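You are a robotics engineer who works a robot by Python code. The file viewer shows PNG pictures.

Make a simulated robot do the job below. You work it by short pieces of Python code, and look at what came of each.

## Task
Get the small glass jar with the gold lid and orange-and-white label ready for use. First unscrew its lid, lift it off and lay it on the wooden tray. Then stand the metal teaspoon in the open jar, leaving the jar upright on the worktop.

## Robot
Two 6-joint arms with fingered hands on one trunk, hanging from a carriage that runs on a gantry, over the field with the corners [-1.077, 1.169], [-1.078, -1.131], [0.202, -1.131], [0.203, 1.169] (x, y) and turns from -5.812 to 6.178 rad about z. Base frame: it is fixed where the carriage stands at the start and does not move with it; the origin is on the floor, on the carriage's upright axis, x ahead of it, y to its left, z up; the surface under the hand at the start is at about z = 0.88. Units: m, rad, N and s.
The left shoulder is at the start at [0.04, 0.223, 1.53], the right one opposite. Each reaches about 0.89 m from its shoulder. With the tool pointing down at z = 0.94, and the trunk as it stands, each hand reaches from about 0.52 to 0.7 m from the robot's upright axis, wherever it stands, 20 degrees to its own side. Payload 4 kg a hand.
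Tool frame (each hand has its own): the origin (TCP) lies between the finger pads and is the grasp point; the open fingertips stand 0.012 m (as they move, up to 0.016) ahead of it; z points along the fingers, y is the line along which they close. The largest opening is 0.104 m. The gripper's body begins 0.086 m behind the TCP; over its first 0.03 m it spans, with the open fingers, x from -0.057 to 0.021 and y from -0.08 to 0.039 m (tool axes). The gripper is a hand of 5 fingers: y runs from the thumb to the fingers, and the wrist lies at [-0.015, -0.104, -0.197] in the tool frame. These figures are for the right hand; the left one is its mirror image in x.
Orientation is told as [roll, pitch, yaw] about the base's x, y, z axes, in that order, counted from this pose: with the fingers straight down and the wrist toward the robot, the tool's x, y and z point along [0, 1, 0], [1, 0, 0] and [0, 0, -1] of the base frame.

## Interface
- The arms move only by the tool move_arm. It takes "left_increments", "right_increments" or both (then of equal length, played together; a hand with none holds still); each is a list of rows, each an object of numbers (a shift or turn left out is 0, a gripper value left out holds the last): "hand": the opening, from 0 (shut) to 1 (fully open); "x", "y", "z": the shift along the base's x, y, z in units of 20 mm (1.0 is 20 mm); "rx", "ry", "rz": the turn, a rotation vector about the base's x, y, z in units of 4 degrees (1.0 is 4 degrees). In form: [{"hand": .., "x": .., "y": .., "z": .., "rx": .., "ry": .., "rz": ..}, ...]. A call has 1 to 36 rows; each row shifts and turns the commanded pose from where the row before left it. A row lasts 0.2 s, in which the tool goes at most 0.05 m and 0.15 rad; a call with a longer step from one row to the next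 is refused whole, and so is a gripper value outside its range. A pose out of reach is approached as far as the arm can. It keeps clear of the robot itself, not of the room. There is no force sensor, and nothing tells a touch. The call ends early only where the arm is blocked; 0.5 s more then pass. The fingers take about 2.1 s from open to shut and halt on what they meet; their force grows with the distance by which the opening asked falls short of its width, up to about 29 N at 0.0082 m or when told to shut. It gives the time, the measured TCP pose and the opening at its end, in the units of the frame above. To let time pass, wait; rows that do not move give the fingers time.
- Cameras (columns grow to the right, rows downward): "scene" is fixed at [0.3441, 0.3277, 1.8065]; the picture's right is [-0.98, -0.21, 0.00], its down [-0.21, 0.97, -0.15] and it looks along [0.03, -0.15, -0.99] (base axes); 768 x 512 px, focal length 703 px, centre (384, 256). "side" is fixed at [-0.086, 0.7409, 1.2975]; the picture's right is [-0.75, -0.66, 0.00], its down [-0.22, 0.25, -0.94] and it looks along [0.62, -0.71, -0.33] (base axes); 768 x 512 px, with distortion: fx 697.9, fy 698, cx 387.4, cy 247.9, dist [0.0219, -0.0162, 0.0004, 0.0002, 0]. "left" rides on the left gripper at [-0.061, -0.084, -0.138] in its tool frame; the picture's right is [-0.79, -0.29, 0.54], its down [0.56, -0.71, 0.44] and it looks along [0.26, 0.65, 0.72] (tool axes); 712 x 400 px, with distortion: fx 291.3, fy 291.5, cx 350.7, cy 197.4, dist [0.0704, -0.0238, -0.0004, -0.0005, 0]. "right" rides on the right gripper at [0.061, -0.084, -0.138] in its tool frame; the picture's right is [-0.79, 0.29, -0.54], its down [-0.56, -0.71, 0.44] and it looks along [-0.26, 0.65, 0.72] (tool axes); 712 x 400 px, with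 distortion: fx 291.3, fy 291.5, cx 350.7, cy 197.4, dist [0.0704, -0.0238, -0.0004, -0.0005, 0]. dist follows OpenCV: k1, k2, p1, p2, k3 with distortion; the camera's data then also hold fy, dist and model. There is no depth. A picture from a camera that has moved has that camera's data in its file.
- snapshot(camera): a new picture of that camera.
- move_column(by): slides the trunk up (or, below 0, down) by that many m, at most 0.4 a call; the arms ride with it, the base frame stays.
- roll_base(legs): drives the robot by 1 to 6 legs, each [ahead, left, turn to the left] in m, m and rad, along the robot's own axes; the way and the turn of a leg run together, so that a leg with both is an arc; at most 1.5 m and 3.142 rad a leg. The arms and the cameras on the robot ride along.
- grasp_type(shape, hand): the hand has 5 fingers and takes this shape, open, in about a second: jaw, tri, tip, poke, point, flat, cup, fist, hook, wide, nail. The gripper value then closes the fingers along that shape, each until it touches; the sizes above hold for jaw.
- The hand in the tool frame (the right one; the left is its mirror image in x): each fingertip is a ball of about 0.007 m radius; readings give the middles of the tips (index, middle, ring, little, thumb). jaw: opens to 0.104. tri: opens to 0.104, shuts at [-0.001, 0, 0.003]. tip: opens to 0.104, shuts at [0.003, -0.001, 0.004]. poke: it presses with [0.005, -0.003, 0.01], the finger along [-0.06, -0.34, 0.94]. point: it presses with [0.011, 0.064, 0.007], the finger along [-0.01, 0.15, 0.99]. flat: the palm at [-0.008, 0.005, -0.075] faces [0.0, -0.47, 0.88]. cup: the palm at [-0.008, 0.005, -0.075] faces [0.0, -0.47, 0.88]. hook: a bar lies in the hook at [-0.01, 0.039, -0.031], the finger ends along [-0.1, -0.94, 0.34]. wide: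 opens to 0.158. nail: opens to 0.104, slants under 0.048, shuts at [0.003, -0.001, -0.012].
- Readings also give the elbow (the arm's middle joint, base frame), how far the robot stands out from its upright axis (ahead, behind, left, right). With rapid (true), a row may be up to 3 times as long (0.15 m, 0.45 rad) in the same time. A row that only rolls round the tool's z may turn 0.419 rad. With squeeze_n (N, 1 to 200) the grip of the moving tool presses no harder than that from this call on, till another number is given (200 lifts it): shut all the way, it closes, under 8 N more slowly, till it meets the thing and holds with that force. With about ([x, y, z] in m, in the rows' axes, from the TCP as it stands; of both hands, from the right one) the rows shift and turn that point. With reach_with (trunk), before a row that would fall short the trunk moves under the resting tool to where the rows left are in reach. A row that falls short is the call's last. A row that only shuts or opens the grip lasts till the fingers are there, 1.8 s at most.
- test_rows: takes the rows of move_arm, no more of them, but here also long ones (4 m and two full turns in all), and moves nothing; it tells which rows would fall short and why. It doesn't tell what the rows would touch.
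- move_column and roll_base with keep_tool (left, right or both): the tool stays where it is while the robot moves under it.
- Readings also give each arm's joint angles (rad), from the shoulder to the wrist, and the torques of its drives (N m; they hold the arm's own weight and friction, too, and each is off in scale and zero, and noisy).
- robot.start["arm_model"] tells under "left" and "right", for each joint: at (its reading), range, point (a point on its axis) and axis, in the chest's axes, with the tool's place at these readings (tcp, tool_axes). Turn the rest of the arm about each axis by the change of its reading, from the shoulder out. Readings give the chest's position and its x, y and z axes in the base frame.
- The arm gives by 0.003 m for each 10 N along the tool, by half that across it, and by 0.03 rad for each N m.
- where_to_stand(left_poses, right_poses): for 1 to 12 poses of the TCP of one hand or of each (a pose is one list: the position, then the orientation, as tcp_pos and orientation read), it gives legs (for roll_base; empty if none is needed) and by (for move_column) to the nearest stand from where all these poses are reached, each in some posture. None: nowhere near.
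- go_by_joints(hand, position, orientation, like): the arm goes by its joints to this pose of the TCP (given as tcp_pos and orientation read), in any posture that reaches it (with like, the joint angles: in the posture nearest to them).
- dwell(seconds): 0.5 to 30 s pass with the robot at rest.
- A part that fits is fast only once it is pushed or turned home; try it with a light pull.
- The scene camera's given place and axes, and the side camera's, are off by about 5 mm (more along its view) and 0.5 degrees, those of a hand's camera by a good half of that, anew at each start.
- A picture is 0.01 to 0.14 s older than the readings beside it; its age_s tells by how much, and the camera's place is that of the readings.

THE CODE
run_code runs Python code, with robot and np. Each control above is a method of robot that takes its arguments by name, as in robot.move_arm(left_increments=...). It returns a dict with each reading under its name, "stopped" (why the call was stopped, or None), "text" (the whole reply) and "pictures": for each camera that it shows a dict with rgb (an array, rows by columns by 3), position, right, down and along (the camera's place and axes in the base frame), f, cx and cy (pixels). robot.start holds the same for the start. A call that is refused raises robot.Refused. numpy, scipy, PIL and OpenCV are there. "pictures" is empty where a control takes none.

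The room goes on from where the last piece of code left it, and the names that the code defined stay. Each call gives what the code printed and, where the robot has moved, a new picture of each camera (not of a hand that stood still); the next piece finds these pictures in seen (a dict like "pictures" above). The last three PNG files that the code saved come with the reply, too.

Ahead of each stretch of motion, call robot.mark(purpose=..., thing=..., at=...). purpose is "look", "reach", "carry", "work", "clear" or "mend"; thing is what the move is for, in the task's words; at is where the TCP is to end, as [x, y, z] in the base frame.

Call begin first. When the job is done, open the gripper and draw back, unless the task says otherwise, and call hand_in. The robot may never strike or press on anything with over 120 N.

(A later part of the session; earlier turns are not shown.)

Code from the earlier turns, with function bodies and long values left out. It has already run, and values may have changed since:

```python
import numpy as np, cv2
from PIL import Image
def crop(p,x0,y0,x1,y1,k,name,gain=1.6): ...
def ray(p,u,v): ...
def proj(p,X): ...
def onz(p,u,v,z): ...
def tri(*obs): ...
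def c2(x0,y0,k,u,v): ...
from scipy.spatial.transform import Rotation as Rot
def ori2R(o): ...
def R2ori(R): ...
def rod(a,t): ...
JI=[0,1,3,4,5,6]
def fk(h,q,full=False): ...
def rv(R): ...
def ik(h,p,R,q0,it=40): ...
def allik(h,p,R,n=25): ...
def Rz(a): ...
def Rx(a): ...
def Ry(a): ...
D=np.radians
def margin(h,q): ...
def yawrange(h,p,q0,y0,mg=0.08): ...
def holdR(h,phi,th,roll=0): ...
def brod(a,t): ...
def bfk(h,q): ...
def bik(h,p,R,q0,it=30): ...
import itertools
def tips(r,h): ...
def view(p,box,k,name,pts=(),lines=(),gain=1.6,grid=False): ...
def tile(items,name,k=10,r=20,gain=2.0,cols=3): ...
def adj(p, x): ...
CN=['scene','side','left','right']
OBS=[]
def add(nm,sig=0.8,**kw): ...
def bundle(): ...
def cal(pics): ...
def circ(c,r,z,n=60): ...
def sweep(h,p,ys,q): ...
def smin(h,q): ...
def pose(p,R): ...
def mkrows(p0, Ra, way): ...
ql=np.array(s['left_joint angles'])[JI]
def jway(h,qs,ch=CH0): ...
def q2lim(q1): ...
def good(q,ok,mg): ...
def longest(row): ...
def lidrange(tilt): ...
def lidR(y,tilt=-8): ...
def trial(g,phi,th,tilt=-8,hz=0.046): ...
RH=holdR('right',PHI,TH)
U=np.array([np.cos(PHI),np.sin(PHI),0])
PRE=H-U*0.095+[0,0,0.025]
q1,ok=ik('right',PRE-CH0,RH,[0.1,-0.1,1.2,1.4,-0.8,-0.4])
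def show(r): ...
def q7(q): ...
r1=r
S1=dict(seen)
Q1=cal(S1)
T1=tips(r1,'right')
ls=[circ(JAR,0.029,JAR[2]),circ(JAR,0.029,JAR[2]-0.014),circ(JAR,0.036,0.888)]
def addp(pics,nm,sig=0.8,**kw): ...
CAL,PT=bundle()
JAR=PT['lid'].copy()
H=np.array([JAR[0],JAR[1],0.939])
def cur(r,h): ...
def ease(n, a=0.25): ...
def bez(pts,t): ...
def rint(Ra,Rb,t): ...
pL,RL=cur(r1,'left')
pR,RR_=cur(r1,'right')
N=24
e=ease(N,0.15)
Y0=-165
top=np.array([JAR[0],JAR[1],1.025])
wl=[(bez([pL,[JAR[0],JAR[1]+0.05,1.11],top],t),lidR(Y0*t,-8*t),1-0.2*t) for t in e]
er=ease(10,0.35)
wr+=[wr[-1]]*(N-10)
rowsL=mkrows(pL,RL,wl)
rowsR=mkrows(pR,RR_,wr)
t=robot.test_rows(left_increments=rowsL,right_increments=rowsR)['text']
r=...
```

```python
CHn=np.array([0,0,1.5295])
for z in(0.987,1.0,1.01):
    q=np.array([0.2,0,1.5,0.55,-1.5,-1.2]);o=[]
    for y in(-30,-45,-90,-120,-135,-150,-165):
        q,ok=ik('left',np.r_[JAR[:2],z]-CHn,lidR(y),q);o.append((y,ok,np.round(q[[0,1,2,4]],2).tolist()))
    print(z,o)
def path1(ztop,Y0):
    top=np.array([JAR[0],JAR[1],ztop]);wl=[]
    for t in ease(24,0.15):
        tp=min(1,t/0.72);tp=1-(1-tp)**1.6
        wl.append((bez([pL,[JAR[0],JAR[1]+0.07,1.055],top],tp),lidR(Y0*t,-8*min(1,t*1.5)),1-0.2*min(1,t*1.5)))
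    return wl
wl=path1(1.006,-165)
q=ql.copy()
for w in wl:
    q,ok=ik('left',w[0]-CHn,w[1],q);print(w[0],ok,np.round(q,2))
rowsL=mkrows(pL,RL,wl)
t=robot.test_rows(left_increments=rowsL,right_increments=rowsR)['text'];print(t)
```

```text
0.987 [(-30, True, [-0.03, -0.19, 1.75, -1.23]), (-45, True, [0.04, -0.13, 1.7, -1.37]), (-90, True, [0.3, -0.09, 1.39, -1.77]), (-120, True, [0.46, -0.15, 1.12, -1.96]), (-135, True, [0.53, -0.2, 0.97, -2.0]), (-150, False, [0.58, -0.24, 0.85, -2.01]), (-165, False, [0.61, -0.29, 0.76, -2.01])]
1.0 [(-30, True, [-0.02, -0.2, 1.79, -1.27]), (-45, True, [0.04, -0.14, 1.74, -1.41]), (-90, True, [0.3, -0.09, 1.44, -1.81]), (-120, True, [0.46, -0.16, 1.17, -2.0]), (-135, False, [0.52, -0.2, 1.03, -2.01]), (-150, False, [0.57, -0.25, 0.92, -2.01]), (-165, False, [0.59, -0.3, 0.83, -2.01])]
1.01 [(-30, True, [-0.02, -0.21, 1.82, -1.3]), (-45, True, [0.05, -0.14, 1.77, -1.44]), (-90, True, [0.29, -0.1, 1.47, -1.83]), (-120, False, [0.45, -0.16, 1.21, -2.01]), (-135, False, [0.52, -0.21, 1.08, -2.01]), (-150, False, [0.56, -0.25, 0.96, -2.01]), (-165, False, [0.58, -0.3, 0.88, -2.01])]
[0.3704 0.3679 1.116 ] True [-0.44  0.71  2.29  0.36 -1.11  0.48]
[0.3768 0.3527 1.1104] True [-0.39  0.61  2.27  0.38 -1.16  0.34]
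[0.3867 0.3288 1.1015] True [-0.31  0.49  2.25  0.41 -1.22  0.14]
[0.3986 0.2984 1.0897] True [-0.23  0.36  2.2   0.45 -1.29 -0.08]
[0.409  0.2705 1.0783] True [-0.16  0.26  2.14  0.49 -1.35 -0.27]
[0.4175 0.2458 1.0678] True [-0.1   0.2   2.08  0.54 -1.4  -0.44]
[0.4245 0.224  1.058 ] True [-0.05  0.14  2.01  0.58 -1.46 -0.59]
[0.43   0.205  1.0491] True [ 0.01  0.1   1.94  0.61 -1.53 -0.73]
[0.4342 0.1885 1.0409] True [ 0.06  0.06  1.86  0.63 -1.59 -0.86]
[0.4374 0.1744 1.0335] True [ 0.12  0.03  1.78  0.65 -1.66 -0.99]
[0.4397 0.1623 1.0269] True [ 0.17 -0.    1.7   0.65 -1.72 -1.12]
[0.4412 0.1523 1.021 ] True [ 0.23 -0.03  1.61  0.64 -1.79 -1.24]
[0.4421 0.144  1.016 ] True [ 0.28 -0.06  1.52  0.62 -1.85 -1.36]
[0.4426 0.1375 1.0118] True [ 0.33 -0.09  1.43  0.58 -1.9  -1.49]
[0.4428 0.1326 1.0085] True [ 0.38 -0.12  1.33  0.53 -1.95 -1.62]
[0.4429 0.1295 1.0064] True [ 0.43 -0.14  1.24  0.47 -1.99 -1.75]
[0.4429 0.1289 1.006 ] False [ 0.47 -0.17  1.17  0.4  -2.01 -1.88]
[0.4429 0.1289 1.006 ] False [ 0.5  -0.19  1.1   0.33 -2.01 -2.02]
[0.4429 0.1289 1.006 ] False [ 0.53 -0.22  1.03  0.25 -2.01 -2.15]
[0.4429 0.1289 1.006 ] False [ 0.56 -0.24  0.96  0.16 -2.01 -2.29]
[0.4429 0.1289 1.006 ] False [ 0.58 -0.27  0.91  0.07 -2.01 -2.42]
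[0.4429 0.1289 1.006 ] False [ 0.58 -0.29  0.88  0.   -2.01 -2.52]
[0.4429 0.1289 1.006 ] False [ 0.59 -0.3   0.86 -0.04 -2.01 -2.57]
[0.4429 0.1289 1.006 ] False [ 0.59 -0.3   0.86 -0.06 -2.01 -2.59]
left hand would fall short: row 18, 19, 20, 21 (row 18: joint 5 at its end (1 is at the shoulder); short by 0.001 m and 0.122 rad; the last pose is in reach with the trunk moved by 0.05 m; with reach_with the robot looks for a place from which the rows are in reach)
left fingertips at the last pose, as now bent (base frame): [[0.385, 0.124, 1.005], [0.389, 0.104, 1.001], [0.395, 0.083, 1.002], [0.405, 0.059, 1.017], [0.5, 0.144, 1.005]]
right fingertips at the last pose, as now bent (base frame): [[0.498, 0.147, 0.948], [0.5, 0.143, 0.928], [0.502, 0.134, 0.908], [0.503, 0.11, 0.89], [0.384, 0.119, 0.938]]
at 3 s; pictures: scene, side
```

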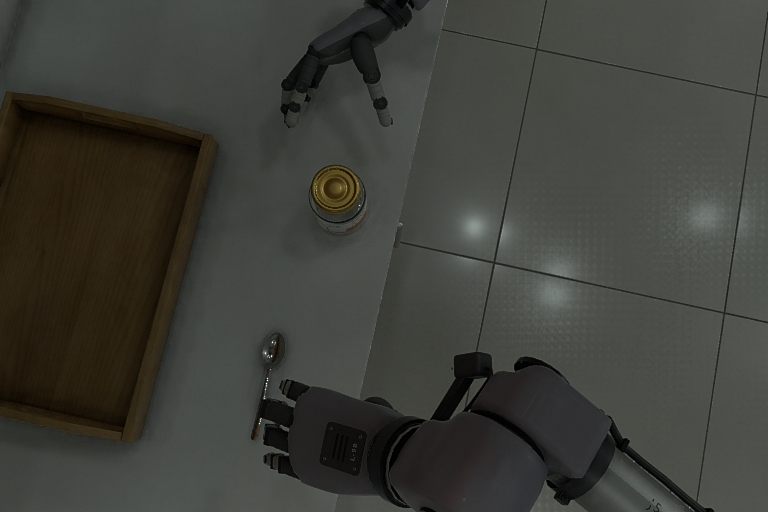

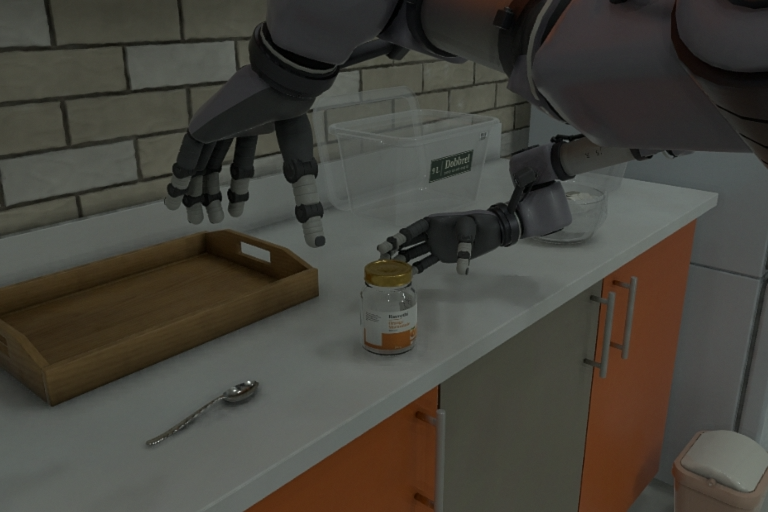

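```python
G=np.array(list(itertools.product(np.arange(0.445,0.511,0.01),np.arange(0.10,0.141,0.01),np.arange(-0.555,-0.509,0.005))))
n=len(G)
def good(q,ok,mg): return ok&(mg>0.025)&(q[:,2]>0.4)&(q[:,1]>q2lim(q[:,0])+0.005)
LR={t:lidrange(t) for t in(-8,-11)}
best=[[] for _ in G]
for a in(90,95,100,105,110):
  for b in(10,13,16,19):
        q,ok,m2=bik('right',G-[0,0,0.048],np.tile(holdR('right',D(a),D(b)),(n,1,1)),np.tile([0.2,-0.2,0.9,1.5,-0.8,-0.7],(n,1)),15)
        for i in np.where(good(q,ok,m2)&(q[:,2]>0.5)&(q[:,1]>q2lim(q[:,0])+0.015))[0]:best[i].append(f'{a}/{b}({q[i,1]-q2lim(q[i,0]):.3f},{q[i,2]:.2f})')
for f in LR:
  print(f);k=0
  for i in sorted(range(n),key=lambda i:-LR[f][i][0]):
    if best[i]:
        print(G[i],LR[f][i],' '.join(best[i]));k+=1
        if k>20:break
```

```text
-8
[ 0.475  0.12  -0.53 ] (145, -180, -35) 105/19(0.025,0.54)
[ 0.485  0.12  -0.515] (145, -180, -35) 95/10(0.025,0.55) 100/13(0.033,0.54)
[ 0.455  0.12  -0.545] (140, -175, -35) 95/13(0.018,0.50) 100/16(0.015,0.54) 105/19(0.023,0.51)
[ 0.485  0.13  -0.52 ] (140, -170, -30) 105/19(0.016,0.54)
[ 0.465  0.11  -0.54 ] (135, -180, -45) 95/13(0.027,0.55) 100/16(0.029,0.56) 105/19(0.039,0.53)
[ 0.465  0.11  -0.535] (135, -180, -45) 105/19(0.016,0.64)
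[ 0.475  0.11  -0.525] (135, -180, -45) 95/10(0.045,0.51) 100/13(0.050,0.51)
[ 0.475  0.11  -0.52 ] (135, -180, -45) 95/10(0.019,0.64) 100/13(0.025,0.64) 105/16(0.036,0.60) 110/19(0.061,0.51)
[ 0.485  0.11  -0.51 ] (135, -180, -45) 100/13(0.018,0.69) 105/16(0.031,0.65) 110/19(0.054,0.57)
[ 0.455  0.11  -0.545] (130, -175, -45) 95/13(0.019,0.58) 100/16(0.019,0.60) 105/19(0.025,0.58)
[ 0.465  0.1   -0.535] (130, -180, -50) 90/10(0.017,0.67) 100/16(0.017,0.70) 105/19(0.025,0.68)
[ 0.465  0.11  -0.53 ] (130, -175, -45) 95/10(0.034,0.55) 100/13(0.036,0.56) 105/16(0.046,0.53)
[ 0.455  0.1   -0.55 ] (125, -175, -50) 100/16(0.051,0.52)
[ 0.475  0.1   -0.52 ] (125, -180, -55) 95/10(0.027,0.68) 100/13(0.034,0.68) 105/16(0.044,0.64) 110/19(0.062,0.57)
[ 0.475  0.1   -0.515] (125, -180, -55) 100/10(0.061,0.57) 100/13(0.019,0.75) 105/13(0.076,0.52) 105/16(0.029,0.72) 110/19(0.041,0.66)
[ 0.485  0.12  -0.52 ] (125, -160, -35) 105/19(0.016,0.60)
[ 0.455  0.1   -0.545] (120, -170, -50) 90/10(0.030,0.57) 95/13(0.024,0.63) 100/16(0.026,0.64) 105/19(0.032,0.62)
[ 0.465  0.1   -0.54 ] (120, -170, -50) 90/10(0.036,0.55) 95/13(0.032,0.61) 100/16(0.035,0.62) 105/19(0.044,0.58)
[ 0.465  0.1   -0.53 ] (120, -175, -55) 95/10(0.039,0.61) 100/13(0.043,0.62) 105/16(0.051,0.58) 110/19(0.072,0.50)
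[ 0.465  0.11  -0.55 ] (120, -160, -40) 95/16(0.021,0.55) 100/19(0.023,0.56)
[ 0.475  0.11  -0.53 ] (120, -165, -45) 100/16(0.018,0.64) 105/19(0.028,0.60)
-11
[ 0.475  0.13  -0.52 ] (155, -180, -25) 100/13(0.017,0.52)
[ 0.475  0.12  -0.52 ] (150, -180, -30) 100/13(0.019,0.59) 105/16(0.032,0.54)
[ 0.455  0.12  -0.545] (145, -175, -30) 95/13(0.018,0.50) 100/16(0.015,0.54) 105/19(0.023,0.51)
[ 0.455  0.11  -0.545] (140, -175, -35) 95/13(0.019,0.58) 100/16(0.019,0.60) 105/19(0.025,0.58)
[ 0.475  0.11  -0.515] (140, -180, -40) 100/10(0.057,0.51) 105/16(0.018,0.69) 110/19(0.032,0.63)
[ 0.485  0.13  -0.51 ] (140, -165, -25) 105/16(0.023,0.54)
[ 0.465  0.11  -0.53 ] (135, -175, -40) 95/10(0.034,0.55) 100/13(0.036,0.56) 105/16(0.046,0.53)
[ 0.465  0.11  -0.525] (135, -175, -40) 100/13(0.015,0.67) 105/16(0.024,0.64) 110/19(0.037,0.58)
[ 0.455  0.11  -0.535] (130, -170, -40) 95/10(0.025,0.58) 100/13(0.026,0.60) 105/16(0.033,0.58) 110/19(0.048,0.51)
[ 0.465  0.1   -0.525] (130, -175, -45) 95/10(0.020,0.70) 100/13(0.025,0.70) 105/16(0.033,0.68) 110/19(0.044,0.63)
[ 0.465  0.11  -0.535] (130, -165, -35) 105/19(0.016,0.64)
[ 0.455  0.1   -0.54 ] (125, -170, -45) 90/10(0.018,0.68) 100/13(0.058,0.52) 105/19(0.015,0.71)
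[ 0.475  0.11  -0.52 ] (125, -160, -35) 95/10(0.019,0.64) 100/13(0.025,0.64) 105/16(0.036,0.60) 110/19(0.061,0.51)
[ 0.485  0.12  -0.51 ] (125, -155, -30) 105/16(0.023,0.60)
[ 0.485  0.13  -0.52 ] (125, -150, -25) 105/19(0.016,0.54)
[ 0.445  0.1   -0.555] (120, -165, -45) 95/13(0.045,0.51) 100/16(0.041,0.55) 105/19(0.044,0.54)
[ 0.455  0.1   -0.545] (120, -165, -45) 90/10(0.030,0.57) 95/13(0.024,0.63) 100/16(0.026,0.64) 105/19(0.032,0.62)
[ 0.455  0.1   -0.535] (120, -165, -45) 95/10(0.031,0.63) 100/13(0.033,0.64) 105/16(0.040,0.62) 110/19(0.051,0.57)
[ 0.455  0.1   -0.53 ] (120, -165, -45) 95/10(0.019,0.72) 100/10(0.065,0.51) 100/13(0.017,0.73) 105/16(0.023,0.71) 110/19(0.032,0.67)
[ 0.465  0.1   -0.53 ] (120, -165, -45) 95/10(0.039,0.61) 100/13(0.043,0.62) 105/16(0.051,0.58) 110/19(0.072,0.50)
[ 0.465  0.11  -0.54 ] (120, -155, -35) 95/13(0.027,0.55) 100/16(0.029,0.56) 105/19(0.039,0.53)
at 3 s; pictures: none, as the robot has not moved
```

```python
robot.mark(purpose='reach',thing='glass jar',at=[float(v) for v in H])
r=robot.roll_base(legs=[[-0.019,0.018,0]])
print(r['text'])
r=robot.grasp_type(shape='tri',hand='left');show(r);r2=r
```

```text
t: 4.2
left_tcp_pos: [0.35, 0.3901, 1.1186]
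left_orientation: [0.0, 0.002, -0.001]
left_width: 0.1034
left_shape: jaw
left_fingertips: [[-0.0104, 0.0581, 0.0032], [0.0101, 0.0592, 0.004], [0.0307, 0.0596, -0.0001], [0.0555, 0.0548, -0.0183], [-0.0003, -0.059, 0.0015]]
left_joint angles: [-0.461, 0.744, 0.0, 2.293, 0.347, -1.101, 0.527]
left_joint torques: [3.33, 9.56, -0.2, 4.82, -0.84, 0.57, 0.04]
left_elbow: [-0.0643, 0.4763, 1.2894]
right_tcp_pos: [0.4428, 0.0547, 0.9644]
right_orientation: [1.309, -0.001, 0.21]
right_width: 0.104
right_shape: jaw
right_fingertips: [[0.0112, 0.058, 0.0038], [-0.0092, 0.0598, 0.0042], [-0.0304, 0.0591, 0.0001], [-0.0542, 0.0556, -0.0184], [0.0, -0.0591, 0.0013]]
right_joint angles: [0.237, -0.091, 0.0, 0.941, 1.464, -1.023, -0.494]
right_joint torques: [11.42, -3.23, 0.51, 6.98, 0.88, -0.28, -0.07]
right_elbow: [0.1293, -0.1713, 1.2017]
trunk travel left (down, up): [-0.702, 0.098]
robot x, y, heading: [-0.0191, 0.0201, 0.005]
stands out: [0.545, 0.119, 0.536, 0.283]
chest position: [-0.0194, 0.0182, 1.5285]
chest axes: [[1.0, -0.0001, -0.0001], [0.0001, 1.0, 0.0001], [0.0001, -0.0001, 1.0]]
t 5.1
stopped None
left_tcp_pos [0.3501, 0.39, 1.1187]
left_orientation [0.0, 0.002, -0.001]
left_width 0.1038
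left_fingertips [[-0.0104, 0.0581, 0.0032], [0.0101, 0.0592, 0.004], [0.0258, -0.007, -0.0512], [0.0419, -0.01, -0.0566], [-0.0003, -0.059, 0.0015]]
left_joint angles [-0.461, 0.744, 0.0, 2.293, 0.346, -1.101, 0.527]
left_joint torques [3.3, 9.25, -0.55, 4.73, -0.87, 0.51, -0.01]
right_tcp_pos [0.4429, 0.0547, 0.9644]
right_orientation [1.309, -0.001, 0.21]
right_width 0.104
right_fingertips [[0.0112, 0.058, 0.0038], [-0.0092, 0.0598, 0.0042], [-0.0304, 0.0591, 0.0001], [-0.0542, 0.0556, -0.0184], [0.0, -0.0591, 0.0013]]
right_joint angles [0.237, -0.091, 0.0, 0.941, 1.466, -1.023, -0.494]
right_joint torques [11.61, -3.0, 0.51, 7.07, 0.85, -0.26, -0.02]
chest position [-0.0194, 0.0182, 1.5285]
at 5 s; pictures: scene, right, left, side
```

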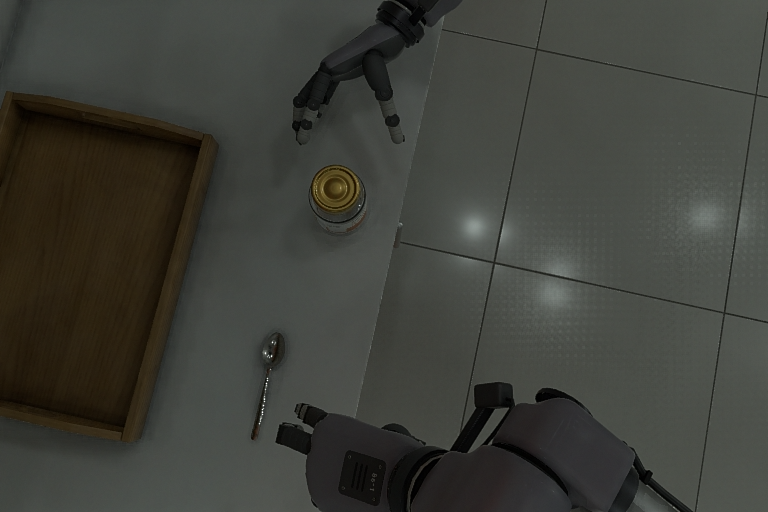

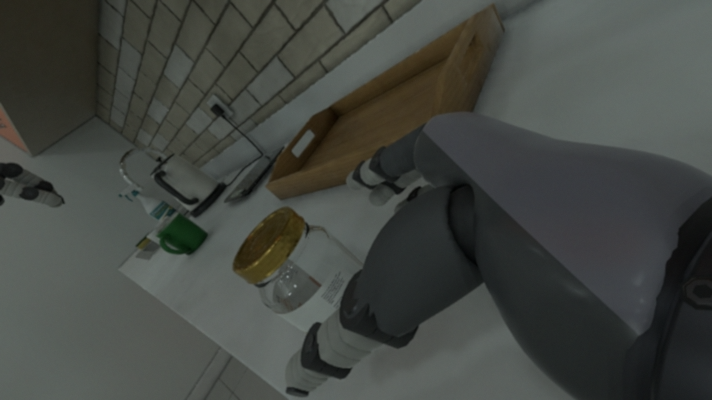

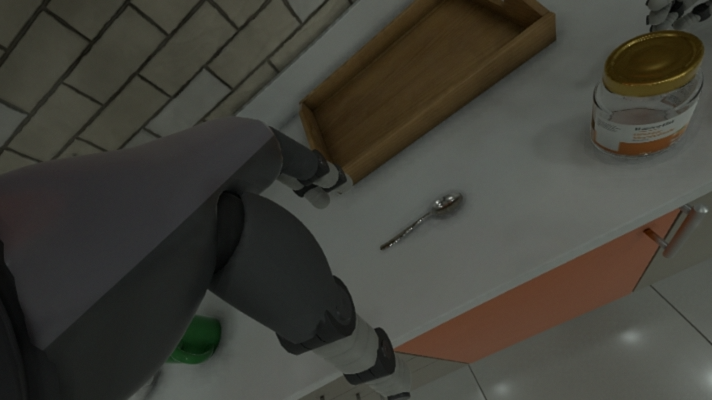

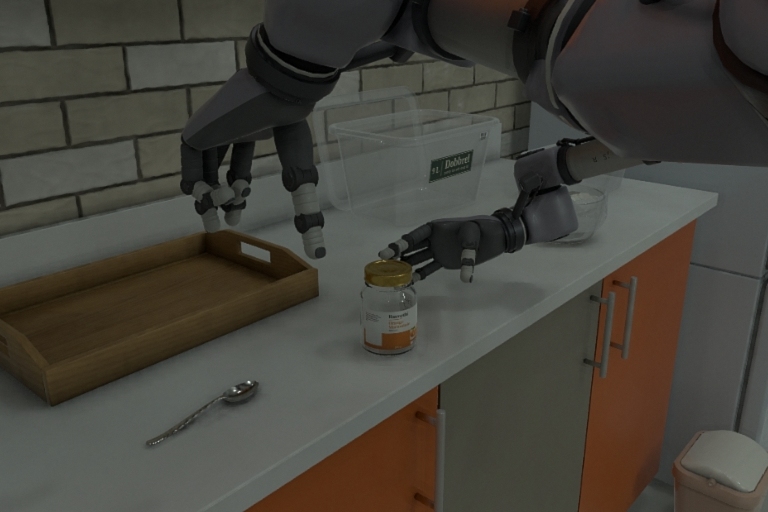

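```python
CHn=np.array([-0.0192,0.018,1.5297]);TILT=-10
def chk(h,way,r,every=1):
    q=np.array(r[h+'_joint angles'])[JI]
    for i,w in enumerate(way):
        q,ok=ik(h,np.array(w[0])-CHn,w[1],q)
        if i%every==0 or i==len(way)-1 or not ok:print(i+1,np.array(w[0]),ok,np.round(q,2),'body %.3f'%(q[1]-q2lim(q[0])))
PHI,TH=D(100),D(16);RH=holdR('right',PHI,TH);U=np.array([np.cos(PHI),np.sin(PHI),0])
pL,RL=cur(r2,'left');pR,RR_=cur(r2,'right')
print('model offset',fk('left',np.array(r2['left_joint angles'])[JI])[0]+CHn-pL,fk('right',np.array(r2['right_joint angles'])[JI])[0]+CHn-pR)
def path1(ztop,Y0):
    top=np.array([JAR[0],JAR[1],ztop]);wl=[]
    for t in ease(24,0.15):
        tp=min(1,t/0.72);tp=1-(1-tp)**1.6
        wl.append((bez([pL,[JAR[0],JAR[1]+0.07,1.06],top],tp),lidR(Y0*t,TILT*min(1,t*1.5)),1-0.2*min(1,t*1.5)))
    return wl
wl=path1(1.006,-168);chk('left',wl,r2,2)
wr=[(bez([pR,H-U*0.045+[0,0,0.004],H],t),rint(RR_,RH,t)) for t in ease(9,0.35)];chk('right',wr,r2,2)
wr+=[wr[-1]]*(24-9)
rowsL=mkrows(pL,RL,wl);rowsR=mkrows(pR,RR_,wr)
print(robot.test_rows(left_increments=rowsL,right_increments=rowsR)['text'])
rr={'left_joint angles':q7([0.6,-0.3,0.7,0,-1.9,-2.6])}
chk('left',[(np.r_[JAR[:2],0.987],lidR(y,TILT)) for y in range(-175,-25,10)],rr)
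```

```text
model offset [-0.0005  0.0004  0.    ] [-0.0005  0.0002 -0.0001]
1 [0.3529 0.3843 1.1169] True [-0.43  0.7   2.29  0.36 -1.13  0.47] body 0.893
3 [0.373  0.3415 1.1032] True [-0.28  0.45  2.24  0.4  -1.25  0.12] body 0.647
5 [0.4008 0.2781 1.0809] True [-0.12  0.22  2.12  0.47 -1.38 -0.3 ] body 0.411
7 [0.42   0.2282 1.0607] True [ 0.01  0.09  1.97  0.55 -1.5  -0.61] body 0.286
9 [0.4321 0.1905 1.0432] True [ 0.13  0.01  1.8   0.6  -1.62 -0.88] body 0.209
11 [0.4389 0.1631 1.0285] True [ 0.25 -0.05  1.6   0.62 -1.74 -1.13] body 0.149
13 [0.4419 0.1442 1.0169] True [ 0.37 -0.1   1.39  0.58 -1.84 -1.38] body 0.113
15 [0.4428 0.1326 1.0088] True [ 0.49 -0.15  1.16  0.49 -1.93 -1.64] body 0.097
17 [0.4429 0.1289 1.006 ] True [ 0.58 -0.2   0.96  0.36 -1.98 -1.9 ] body 0.088
19 [0.4429 0.1289 1.006 ] True [ 0.66 -0.25  0.79  0.21 -2.   -2.17] body 0.074
21 [0.4429 0.1289 1.006 ] True [ 0.71 -0.3   0.65  0.04 -2.   -2.42] body 0.048
23 [0.4429 0.1289 1.006 ] True [ 0.72 -0.32  0.59 -0.06 -1.99 -2.56] body 0.025
24 [0.4429 0.1289 1.006 ] True [ 0.72 -0.33  0.59 -0.07 -1.99 -2.58] body 0.021
1 [0.4433 0.0563 0.9633] True [ 0.24 -0.09  0.93  1.47 -1.02 -0.5 ] body 0.102
3 [0.4458 0.0701 0.955 ] True [ 0.28 -0.11  0.83  1.49 -0.99 -0.56] body 0.083
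5 [0.4467 0.0946 0.9453] True [ 0.34 -0.14  0.69  1.53 -0.94 -0.67] body 0.062
7 [0.4444 0.1195 0.9401] True [ 0.39 -0.18  0.57  1.57 -0.9  -0.76] body 0.042
9 [0.4429 0.1289 0.939 ] True [ 0.4  -0.19  0.54  1.59 -0.88 -0.79] body 0.033
every row is in reach
left fingertips at the last pose, as now bent (base frame): [[0.383, 0.129, 1.005], [0.387, 0.108, 1.0], [0.456, 0.097, 1.051], [0.463, 0.082, 1.054], [0.5, 0.142, 1.004]]
right fingertips at the last pose, as now bent (base frame): [[0.499, 0.145, 0.948], [0.501, 0.14, 0.928], [0.502, 0.131, 0.909], [0.502, 0.106, 0.891], [0.384, 0.121, 0.938]]
1 [0.4429 0.1289 0.987 ] True [ 0.79 -0.34  0.39 -0.13 -1.87 -2.67] body 0.039
2 [0.4429 0.1289 0.987 ] True [ 0.78 -0.31  0.42 -0.02 -1.87 -2.53] body 0.068
3 [0.4429 0.1289 0.987 ] True [ 0.76 -0.28  0.51  0.09 -1.89 -2.39] body 0.085
4 [0.4429 0.1289 0.987 ] True [ 0.71 -0.25  0.62  0.18 -1.91 -2.24] body 0.095
5 [0.4429 0.1289 0.987 ] True [ 0.66 -0.22  0.74  0.27 -1.91 -2.09] body 0.101
6 [0.4429 0.1289 0.987 ] True [ 0.6  -0.19  0.86  0.36 -1.9  -1.93] body 0.104
7 [0.4429 0.1289 0.987 ] True [ 0.54 -0.17  0.98  0.43 -1.88 -1.78] body 0.105
8 [0.4429 0.1289 0.987 ] True [ 0.48 -0.15  1.1   0.49 -1.84 -1.62] body 0.102
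9 [0.4429 0.1289 0.987 ] True [ 0.42 -0.13  1.2   0.54 -1.78 -1.46] body 0.098
10 [0.4429 0.1289 0.987 ] True [ 0.35 -0.12  1.31  0.56 -1.71 -1.32] body 0.093
11 [0.4429 0.1289 0.987 ] True [ 0.29 -0.11  1.4   0.56 -1.63 -1.17] body 0.083
12 [0.4429 0.1289 0.987 ] True [ 0.23 -0.12  1.48  0.53 -1.54 -1.03] body 0.079
13 [0.4429 0.1289 0.987 ] True [ 0.17 -0.13  1.55  0.48 -1.46 -0.89] body 0.065
14 [0.4429 0.1289 0.987 ] True [ 0.11 -0.16  1.61  0.41 -1.37 -0.75] body 0.039
15 [0.4429 0.1289 0.987 ] True [ 0.06 -0.19  1.65  0.31 -1.28 -0.61] body 0.003
at 5 s; pictures: scene, side
```

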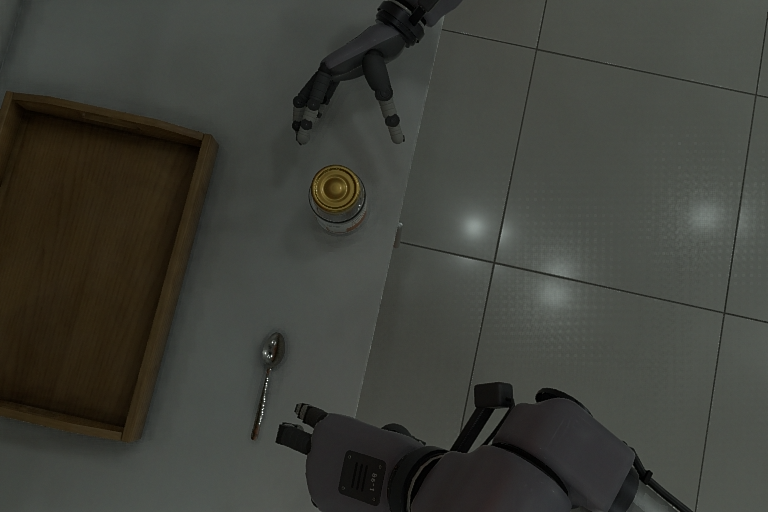

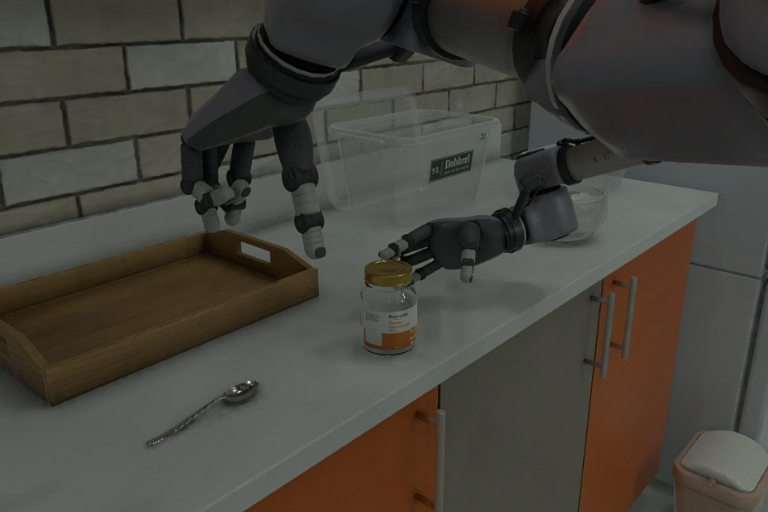

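```python
wl=[(w[0]-[0,0,0.004*np.clip((i-14)/4,0,1)],w[1],w[2]) for i,w in enumerate(wl)]
rowsL=mkrows(pL,RL,wl)
robot.mark(purpose='reach',thing='glass jar and its gold lid',at=[float(JAR[0]),float(JAR[1]),1.002])
r=robot.move_arm(left_increments=rowsL,right_increments=rowsR);show(r);r3=r
```

```text
t 10.4
stopped None
left_tcp_pos [0.442, 0.1296, 1.0017]
left_orientation [-0.172, 0.002, -2.934]
left_width 0.0823
left_fingertips [[-0.0092, 0.0489, 0.0033], [0.0099, 0.0489, 0.0039], [0.026, -0.0061, -0.055], [0.0417, -0.0102, -0.0621], [-0.0007, -0.0488, 0.0033]]
left_joint angles [0.726, -0.325, 0.0, 0.574, -0.073, -1.974, -2.583]
left_joint torques [17.05, -6.88, -0.43, 4.42, -0.52, -0.54, 0.0]
right_tcp_pos [0.4417, 0.1281, 0.9378]
right_orientation [1.292, -0.003, 0.173]
right_width 0.104
right_fingertips [[0.0112, 0.058, 0.0038], [-0.0092, 0.0598, 0.0042], [-0.0304, 0.0591, 0.0001], [-0.0542, 0.0556, -0.0184], [0.0, -0.0591, 0.0013]]
right_joint angles [0.41, -0.187, 0.0, 0.522, 1.602, -0.887, -0.805]
right_joint torques [13.36, -4.95, 0.43, 5.86, 0.79, -0.58, -0.02]
chest position [-0.0195, 0.0181, 1.5285]
at 10 s; pictures: scene, right, left, side
```

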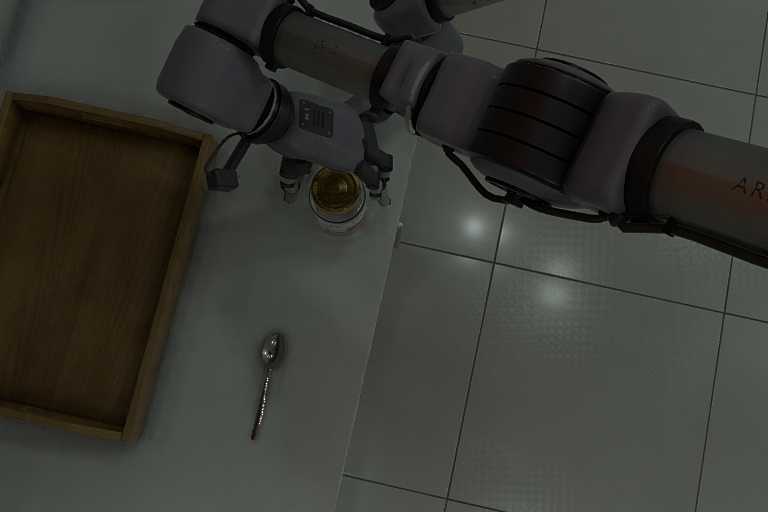

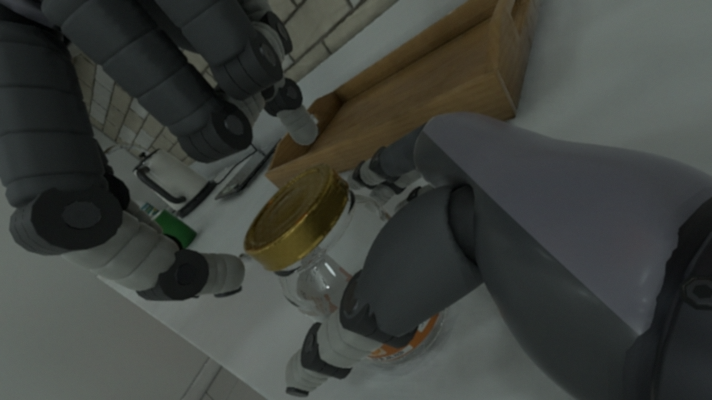

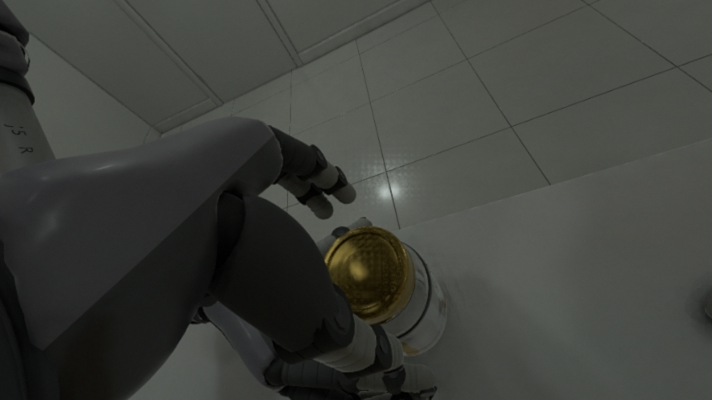

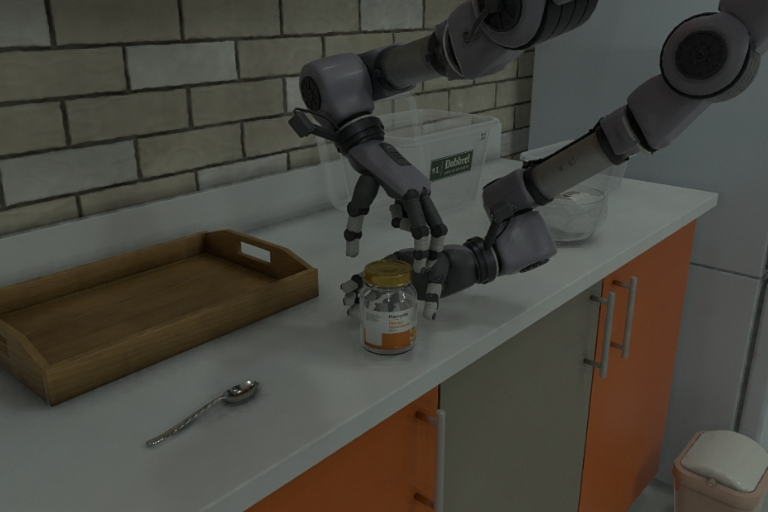

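```python
pL,RL=cur(r3,'left')
tgt=np.array([JAR[0],JAR[1],0.9835])
wl=[(pL+(tgt-pL)*t,RL,0.8-0.07*t) for t in ease(6,0.35)]
rowsL=mkrows(pL,RL,wl)+[{}]*3
rowsR=[dict(x=0.04,y=0.03,z=0.02,hand=0.9)]+[dict(hand=0.0)]*8
rowsL=[x if x else dict(x=0) for x in rowsL]
robot.mark(purpose='reach',thing='glass jar and its gold lid',at=[float(v) for v in tgt])
r=robot.move_arm(left_increments=rowsL,right_increments=rowsR);show(r);r4=r
print(r['pictures'].keys())
def look(pics,r,c=None,ztop=None):
    c=JAR if c is None else c;ztop=c[2] if ztop is None else ztop
    Qx=cal(pics);ls=[circ(c,0.0293,ztop),circ(c,0.0293,ztop-0.014),circ(c,0.036,0.888)];Ts=[tips(r,'left')[[0,1,4]],tips(r,'right')]
    view(Qx['side'],(325,215,465,365),7,'a.png',Ts,ls)
    ims=[view(Qx['scene'],(270,130,410,260),5,None,Ts,ls)]
    if 'left' in Qx: ims.append(view(Qx['left'],(290,150,465,370),4,None,Ts,ls,gain=2.2))
    Image.fromarray(np.hstack([np.pad(i,((0,880-i.shape[0]),(0,0),(0,0))) for i in ims])).save('b.png')
    if 'right' in Qx: view(Qx['right'],(190,120,460,400),4,'c.png',Ts,ls,gain=2.2)
pics={c:robot.snapshot(camera=c)['pictures'][c] for c in CN};look(pics,r)
```

```text
t 12.7
stopped None
left_tcp_pos [0.4434, 0.1297, 0.9854]
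left_orientation [-0.174, 0.001, -2.932]
left_width 0.0757
left_fingertips [[-0.0103, 0.0456, 0.0037], [0.0107, 0.0455, 0.0041], [0.026, -0.0061, -0.055], [0.0422, -0.0098, -0.0611], [-0.0004, -0.0465, 0.0032]]
left_joint angles [0.817, -0.312, 0.0, 0.347, -0.037, -1.834, -2.569]
left_joint torques [17.04, -6.31, -0.47, 4.06, -0.37, -0.58, 0.01]
right_tcp_pos [0.442, 0.1298, 0.9396]
right_orientation [1.294, -0.003, 0.173]
right_width 0.063
right_fingertips [[0.0092, 0.036, 0.0034], [-0.0098, 0.0367, 0.0035], [-0.0289, 0.0383, -0.0002], [-0.05, 0.0331, -0.0124], [0.0002, -0.0411, 0.0026]]
right_joint angles [0.41, -0.188, 0.0, 0.524, 1.6, -0.885, -0.801]
right_joint torques [13.04, -5.23, 0.63, 6.38, 0.67, -0.25, 0.0]
chest position [-0.0195, 0.0182, 1.5285]
dict_keys([])
at 13 s; pictures: scene, right, left, side, a.png, b.png, c.png
```

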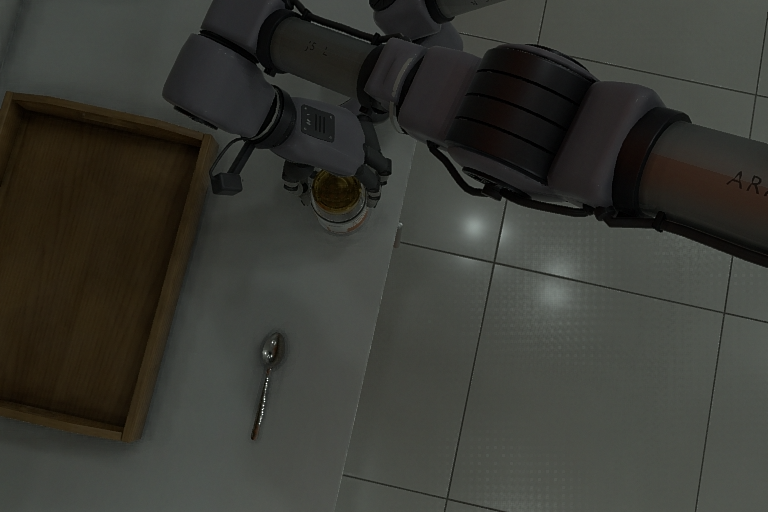

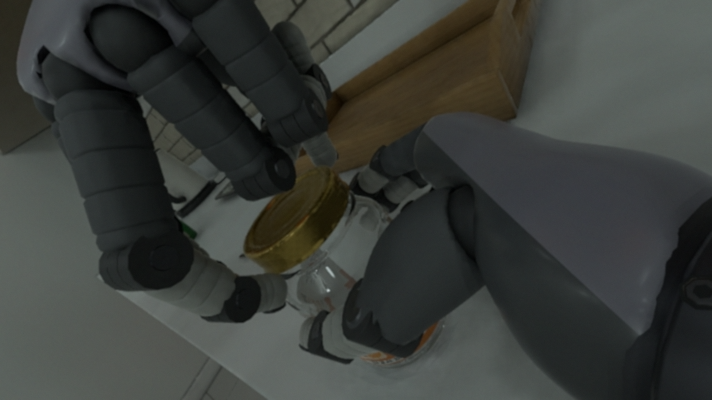

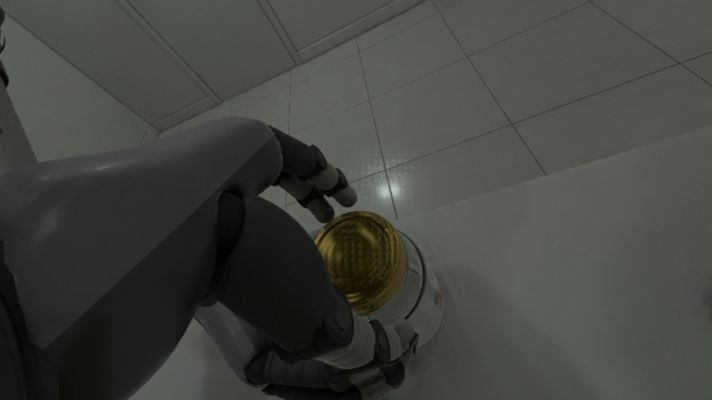

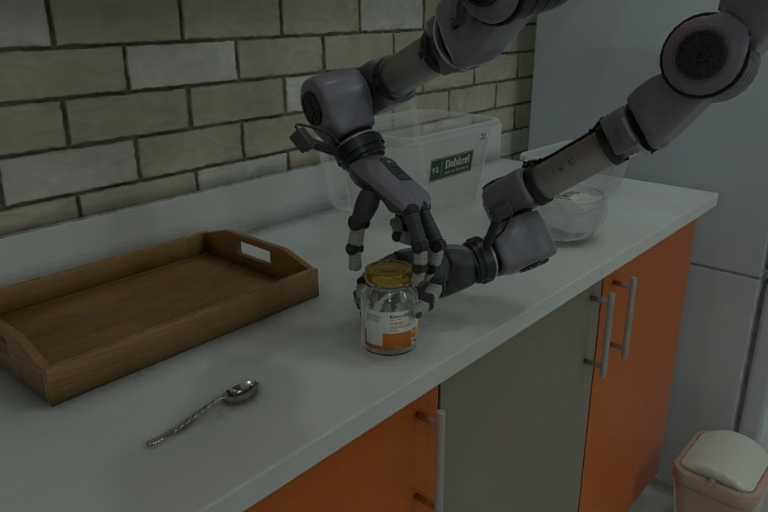

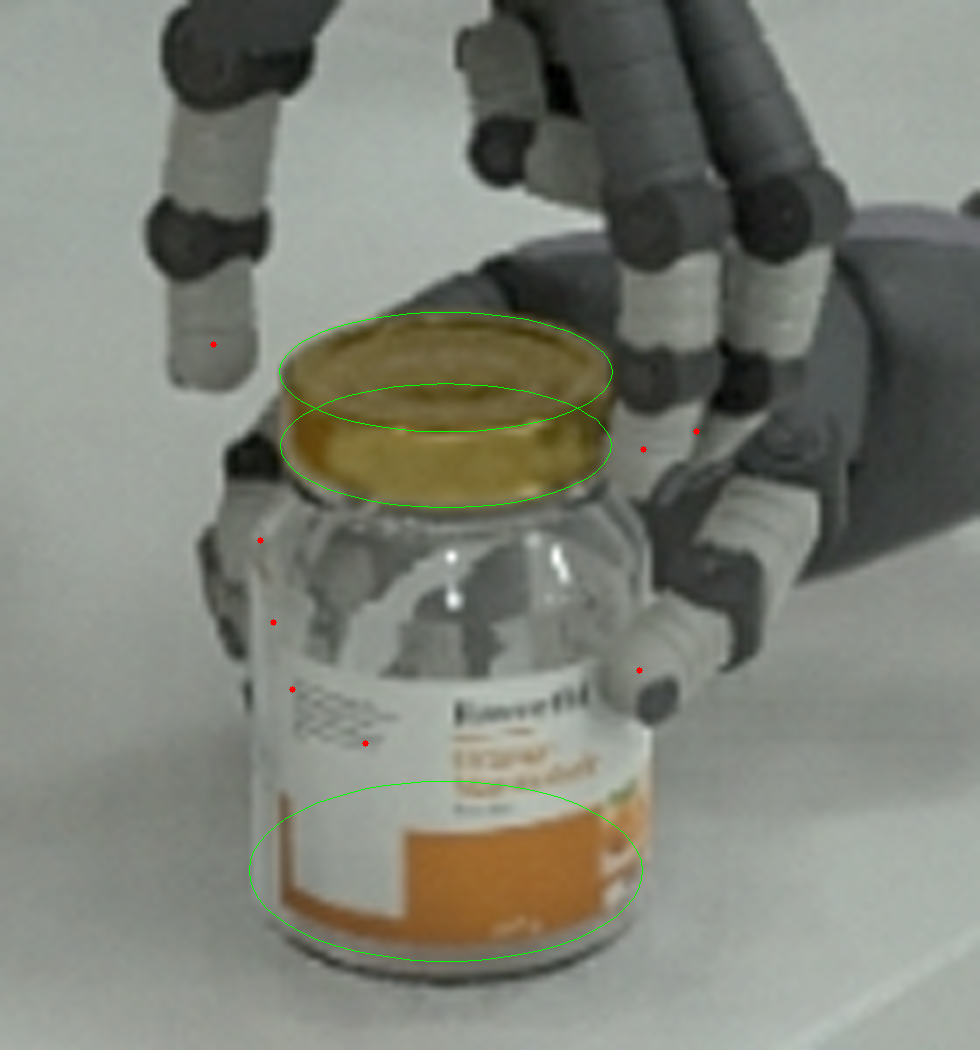

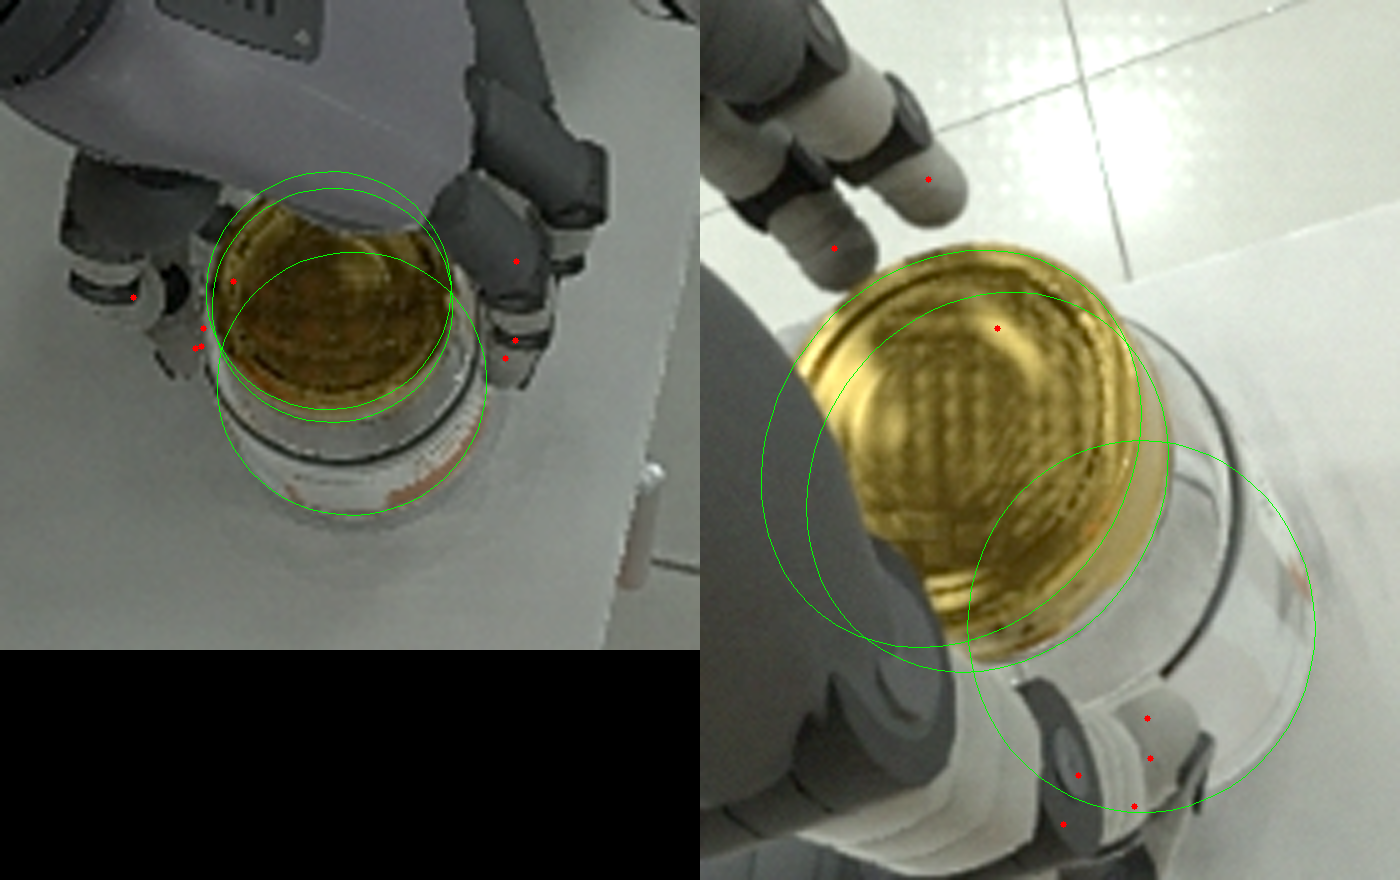

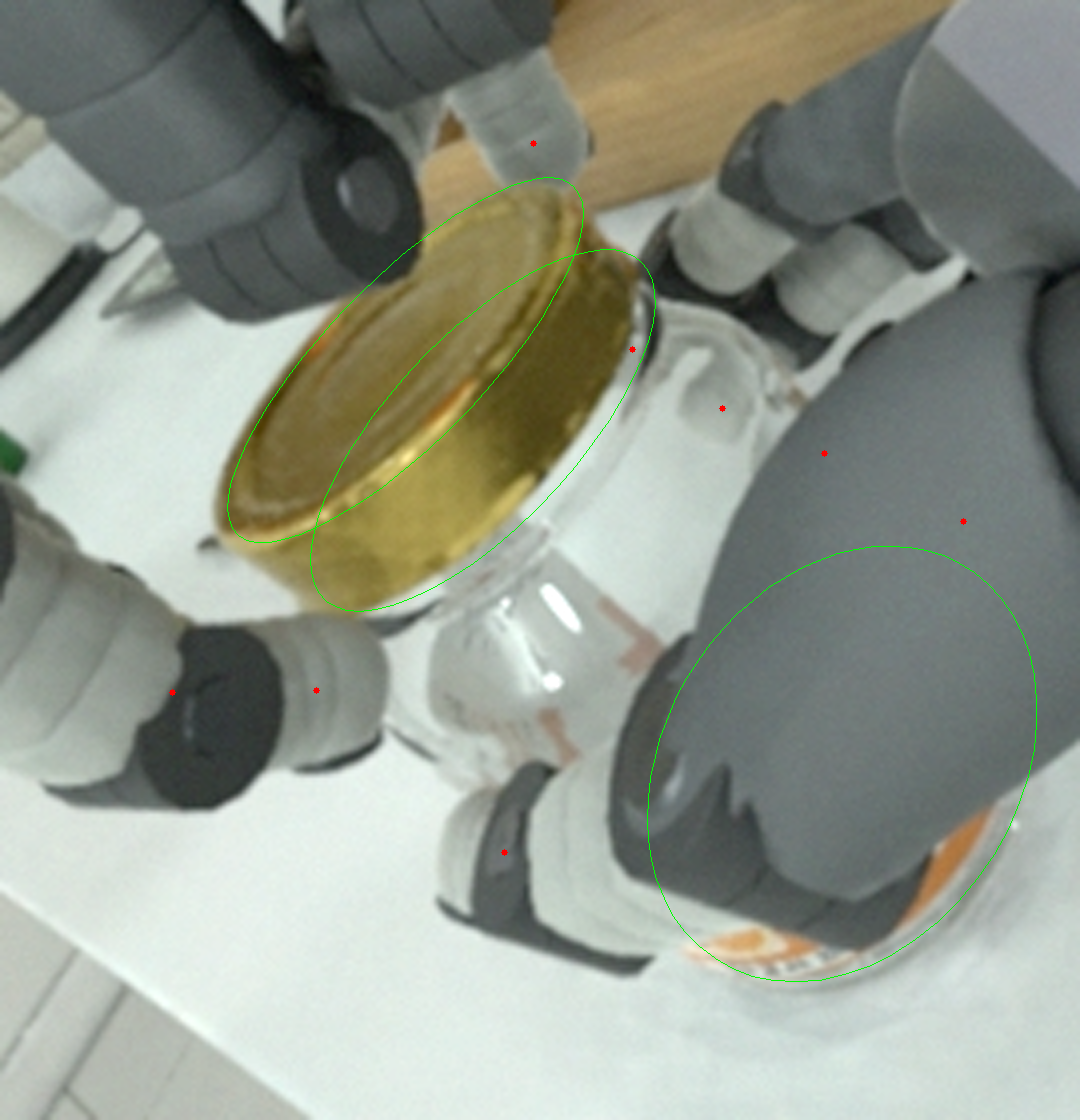

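```python
JAR=np.array([0.4422,0.1292,0.9856])
pL,RL=cur(r4,'left')
g0=np.array([JAR[0],JAR[1],0.9822]);YA,YB=-162,-38
wl=[(pL+(g0-pL)*t,lidR(-168+(YA+168)*t,TILT),h) for t,h in((0.5,0.68),(1,0.64))]+[(g0,lidR(YA,TILT),0.0)]
n0=len(wl)
rowsA=mkrows(pL,RL,wl)
def stroke(p,ya,yb,rise,n=17): return [(p+[0,0,rise*t],lidR(ya+(yb-ya)*t,TILT)) for t in ease(n,0.12)]
ws=stroke(g0,YA,YB,0.001)
chk('left',wl+ws,r4,4)
print(robot.test_rows(left_increments=mkrows(pL,RL,wl+ws))['text'])
robot.mark(purpose='reach',thing='gold lid',at=[float(v) for v in g0])
r=robot.move_arm(left_increments=rowsA);show(r);r5=r
robot.mark(purpose='work',thing='unscrew the gold lid',at=[float(v) for v in ws[-1][0]])
r=robot.move_arm(left_increments=mkrows(g0,lidR(YA,TILT),ws));show(r);r6=r
pics={c:robot.snapshot(camera=c)['pictures'][c] for c in CN};look(pics,r);S6=pics
```

```text
1 [0.4428 0.1295 0.9838] True [ 0.8  -0.3   0.38 -0.01 -1.85 -2.53] body 0.077
5 [0.4422 0.1292 0.9823] True [ 0.77 -0.27  0.48  0.1  -1.87 -2.38] body 0.095
9 [0.4422 0.1292 0.9825] True [ 0.58 -0.18  0.89  0.39 -1.88 -1.87] body 0.107
13 [0.4422 0.1292 0.9828] True [ 0.37 -0.12  1.27  0.56 -1.72 -1.36] body 0.096
17 [0.4422 0.1292 0.9831] True [ 0.16 -0.13  1.54  0.48 -1.44 -0.89] body 0.065
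20 [0.4422 0.1292 0.9832] True [ 0.07 -0.18  1.63  0.35 -1.29 -0.66] body 0.017
every row is in reach
left fingertips at the last pose, as now bent (base frame): [[0.472, 0.092, 0.98], [0.483, 0.108, 0.976], [0.458, 0.161, 1.031], [0.466, 0.176, 1.034], [0.406, 0.156, 0.979]]
t 14.4
stopped None
left_tcp_pos [0.4435, 0.129, 0.9797]
left_orientation [-0.175, 0.0, -2.826]
left_width 0.0476
left_fingertips [[-0.009, 0.0348, 0.005], [0.0095, 0.0349, 0.0028], [0.0249, -0.0066, -0.0612], [0.0423, -0.0096, -0.0665], [0.0001, -0.0335, 0.0034]]
left_joint angles [0.824, -0.293, 0.0, 0.34, 0.03, -1.815, -2.487]
left_joint torques [16.21, -7.12, -0.51, 4.1, 0.11, -0.82, -0.01]
right_tcp_pos [0.4435, 0.1301, 0.9383]
right_orientation [1.292, -0.005, 0.173]
right_width 0.0604
right_fingertips [[0.0084, 0.0358, 0.0033], [-0.0098, 0.0367, 0.0035], [-0.0289, 0.0383, -0.0002], [-0.0503, 0.0312, -0.0123], [0.0002, -0.0411, 0.0026]]
right_joint angles [0.408, -0.188, 0.0, 0.527, 1.6, -0.883, -0.799]
right_joint torques [12.54, -4.87, 0.46, 5.94, 0.66, -0.01, -0.05]
chest position [-0.0193, 0.0183, 1.5285]
t 18.2
stopped None
left_tcp_pos [0.4415, 0.1279, 0.9809]
left_orientation [-0.173, 0.0, -0.661]
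left_width 0.0453
left_fingertips [[-0.009, 0.0328, 0.0049], [0.0096, 0.0343, 0.0034], [0.0272, -0.0038, -0.0654], [0.042, -0.0076, -0.0707], [-0.0008, -0.034, 0.0029]]
left_joint angles [0.073, -0.182, 0.0, 1.63, 0.346, -1.29, -0.658]
left_joint torques [10.43, -4.94, -0.5, 6.22, 0.02, 0.7, 0.01]
right_tcp_pos [0.4435, 0.1304, 0.9383]
right_orientation [1.289, 0.0, 0.176]
right_width 0.0583
right_fingertips [[0.009, 0.0375, 0.0042], [-0.0098, 0.0367, 0.0035], [-0.0292, 0.0368, -0.0005], [-0.0503, 0.0312, -0.0123], [0.0013, -0.0408, 0.0029]]
right_joint angles [0.407, -0.19, 0.0, 0.536, 1.587, -0.883, -0.785]
right_joint torques [11.15, -5.44, 0.46, 5.24, 0.55, -0.52, -0.01]
chest position [-0.0194, 0.0182, 1.5285]
at 18 s; pictures: scene, right, left, side, a.png, b.png, c.png
```

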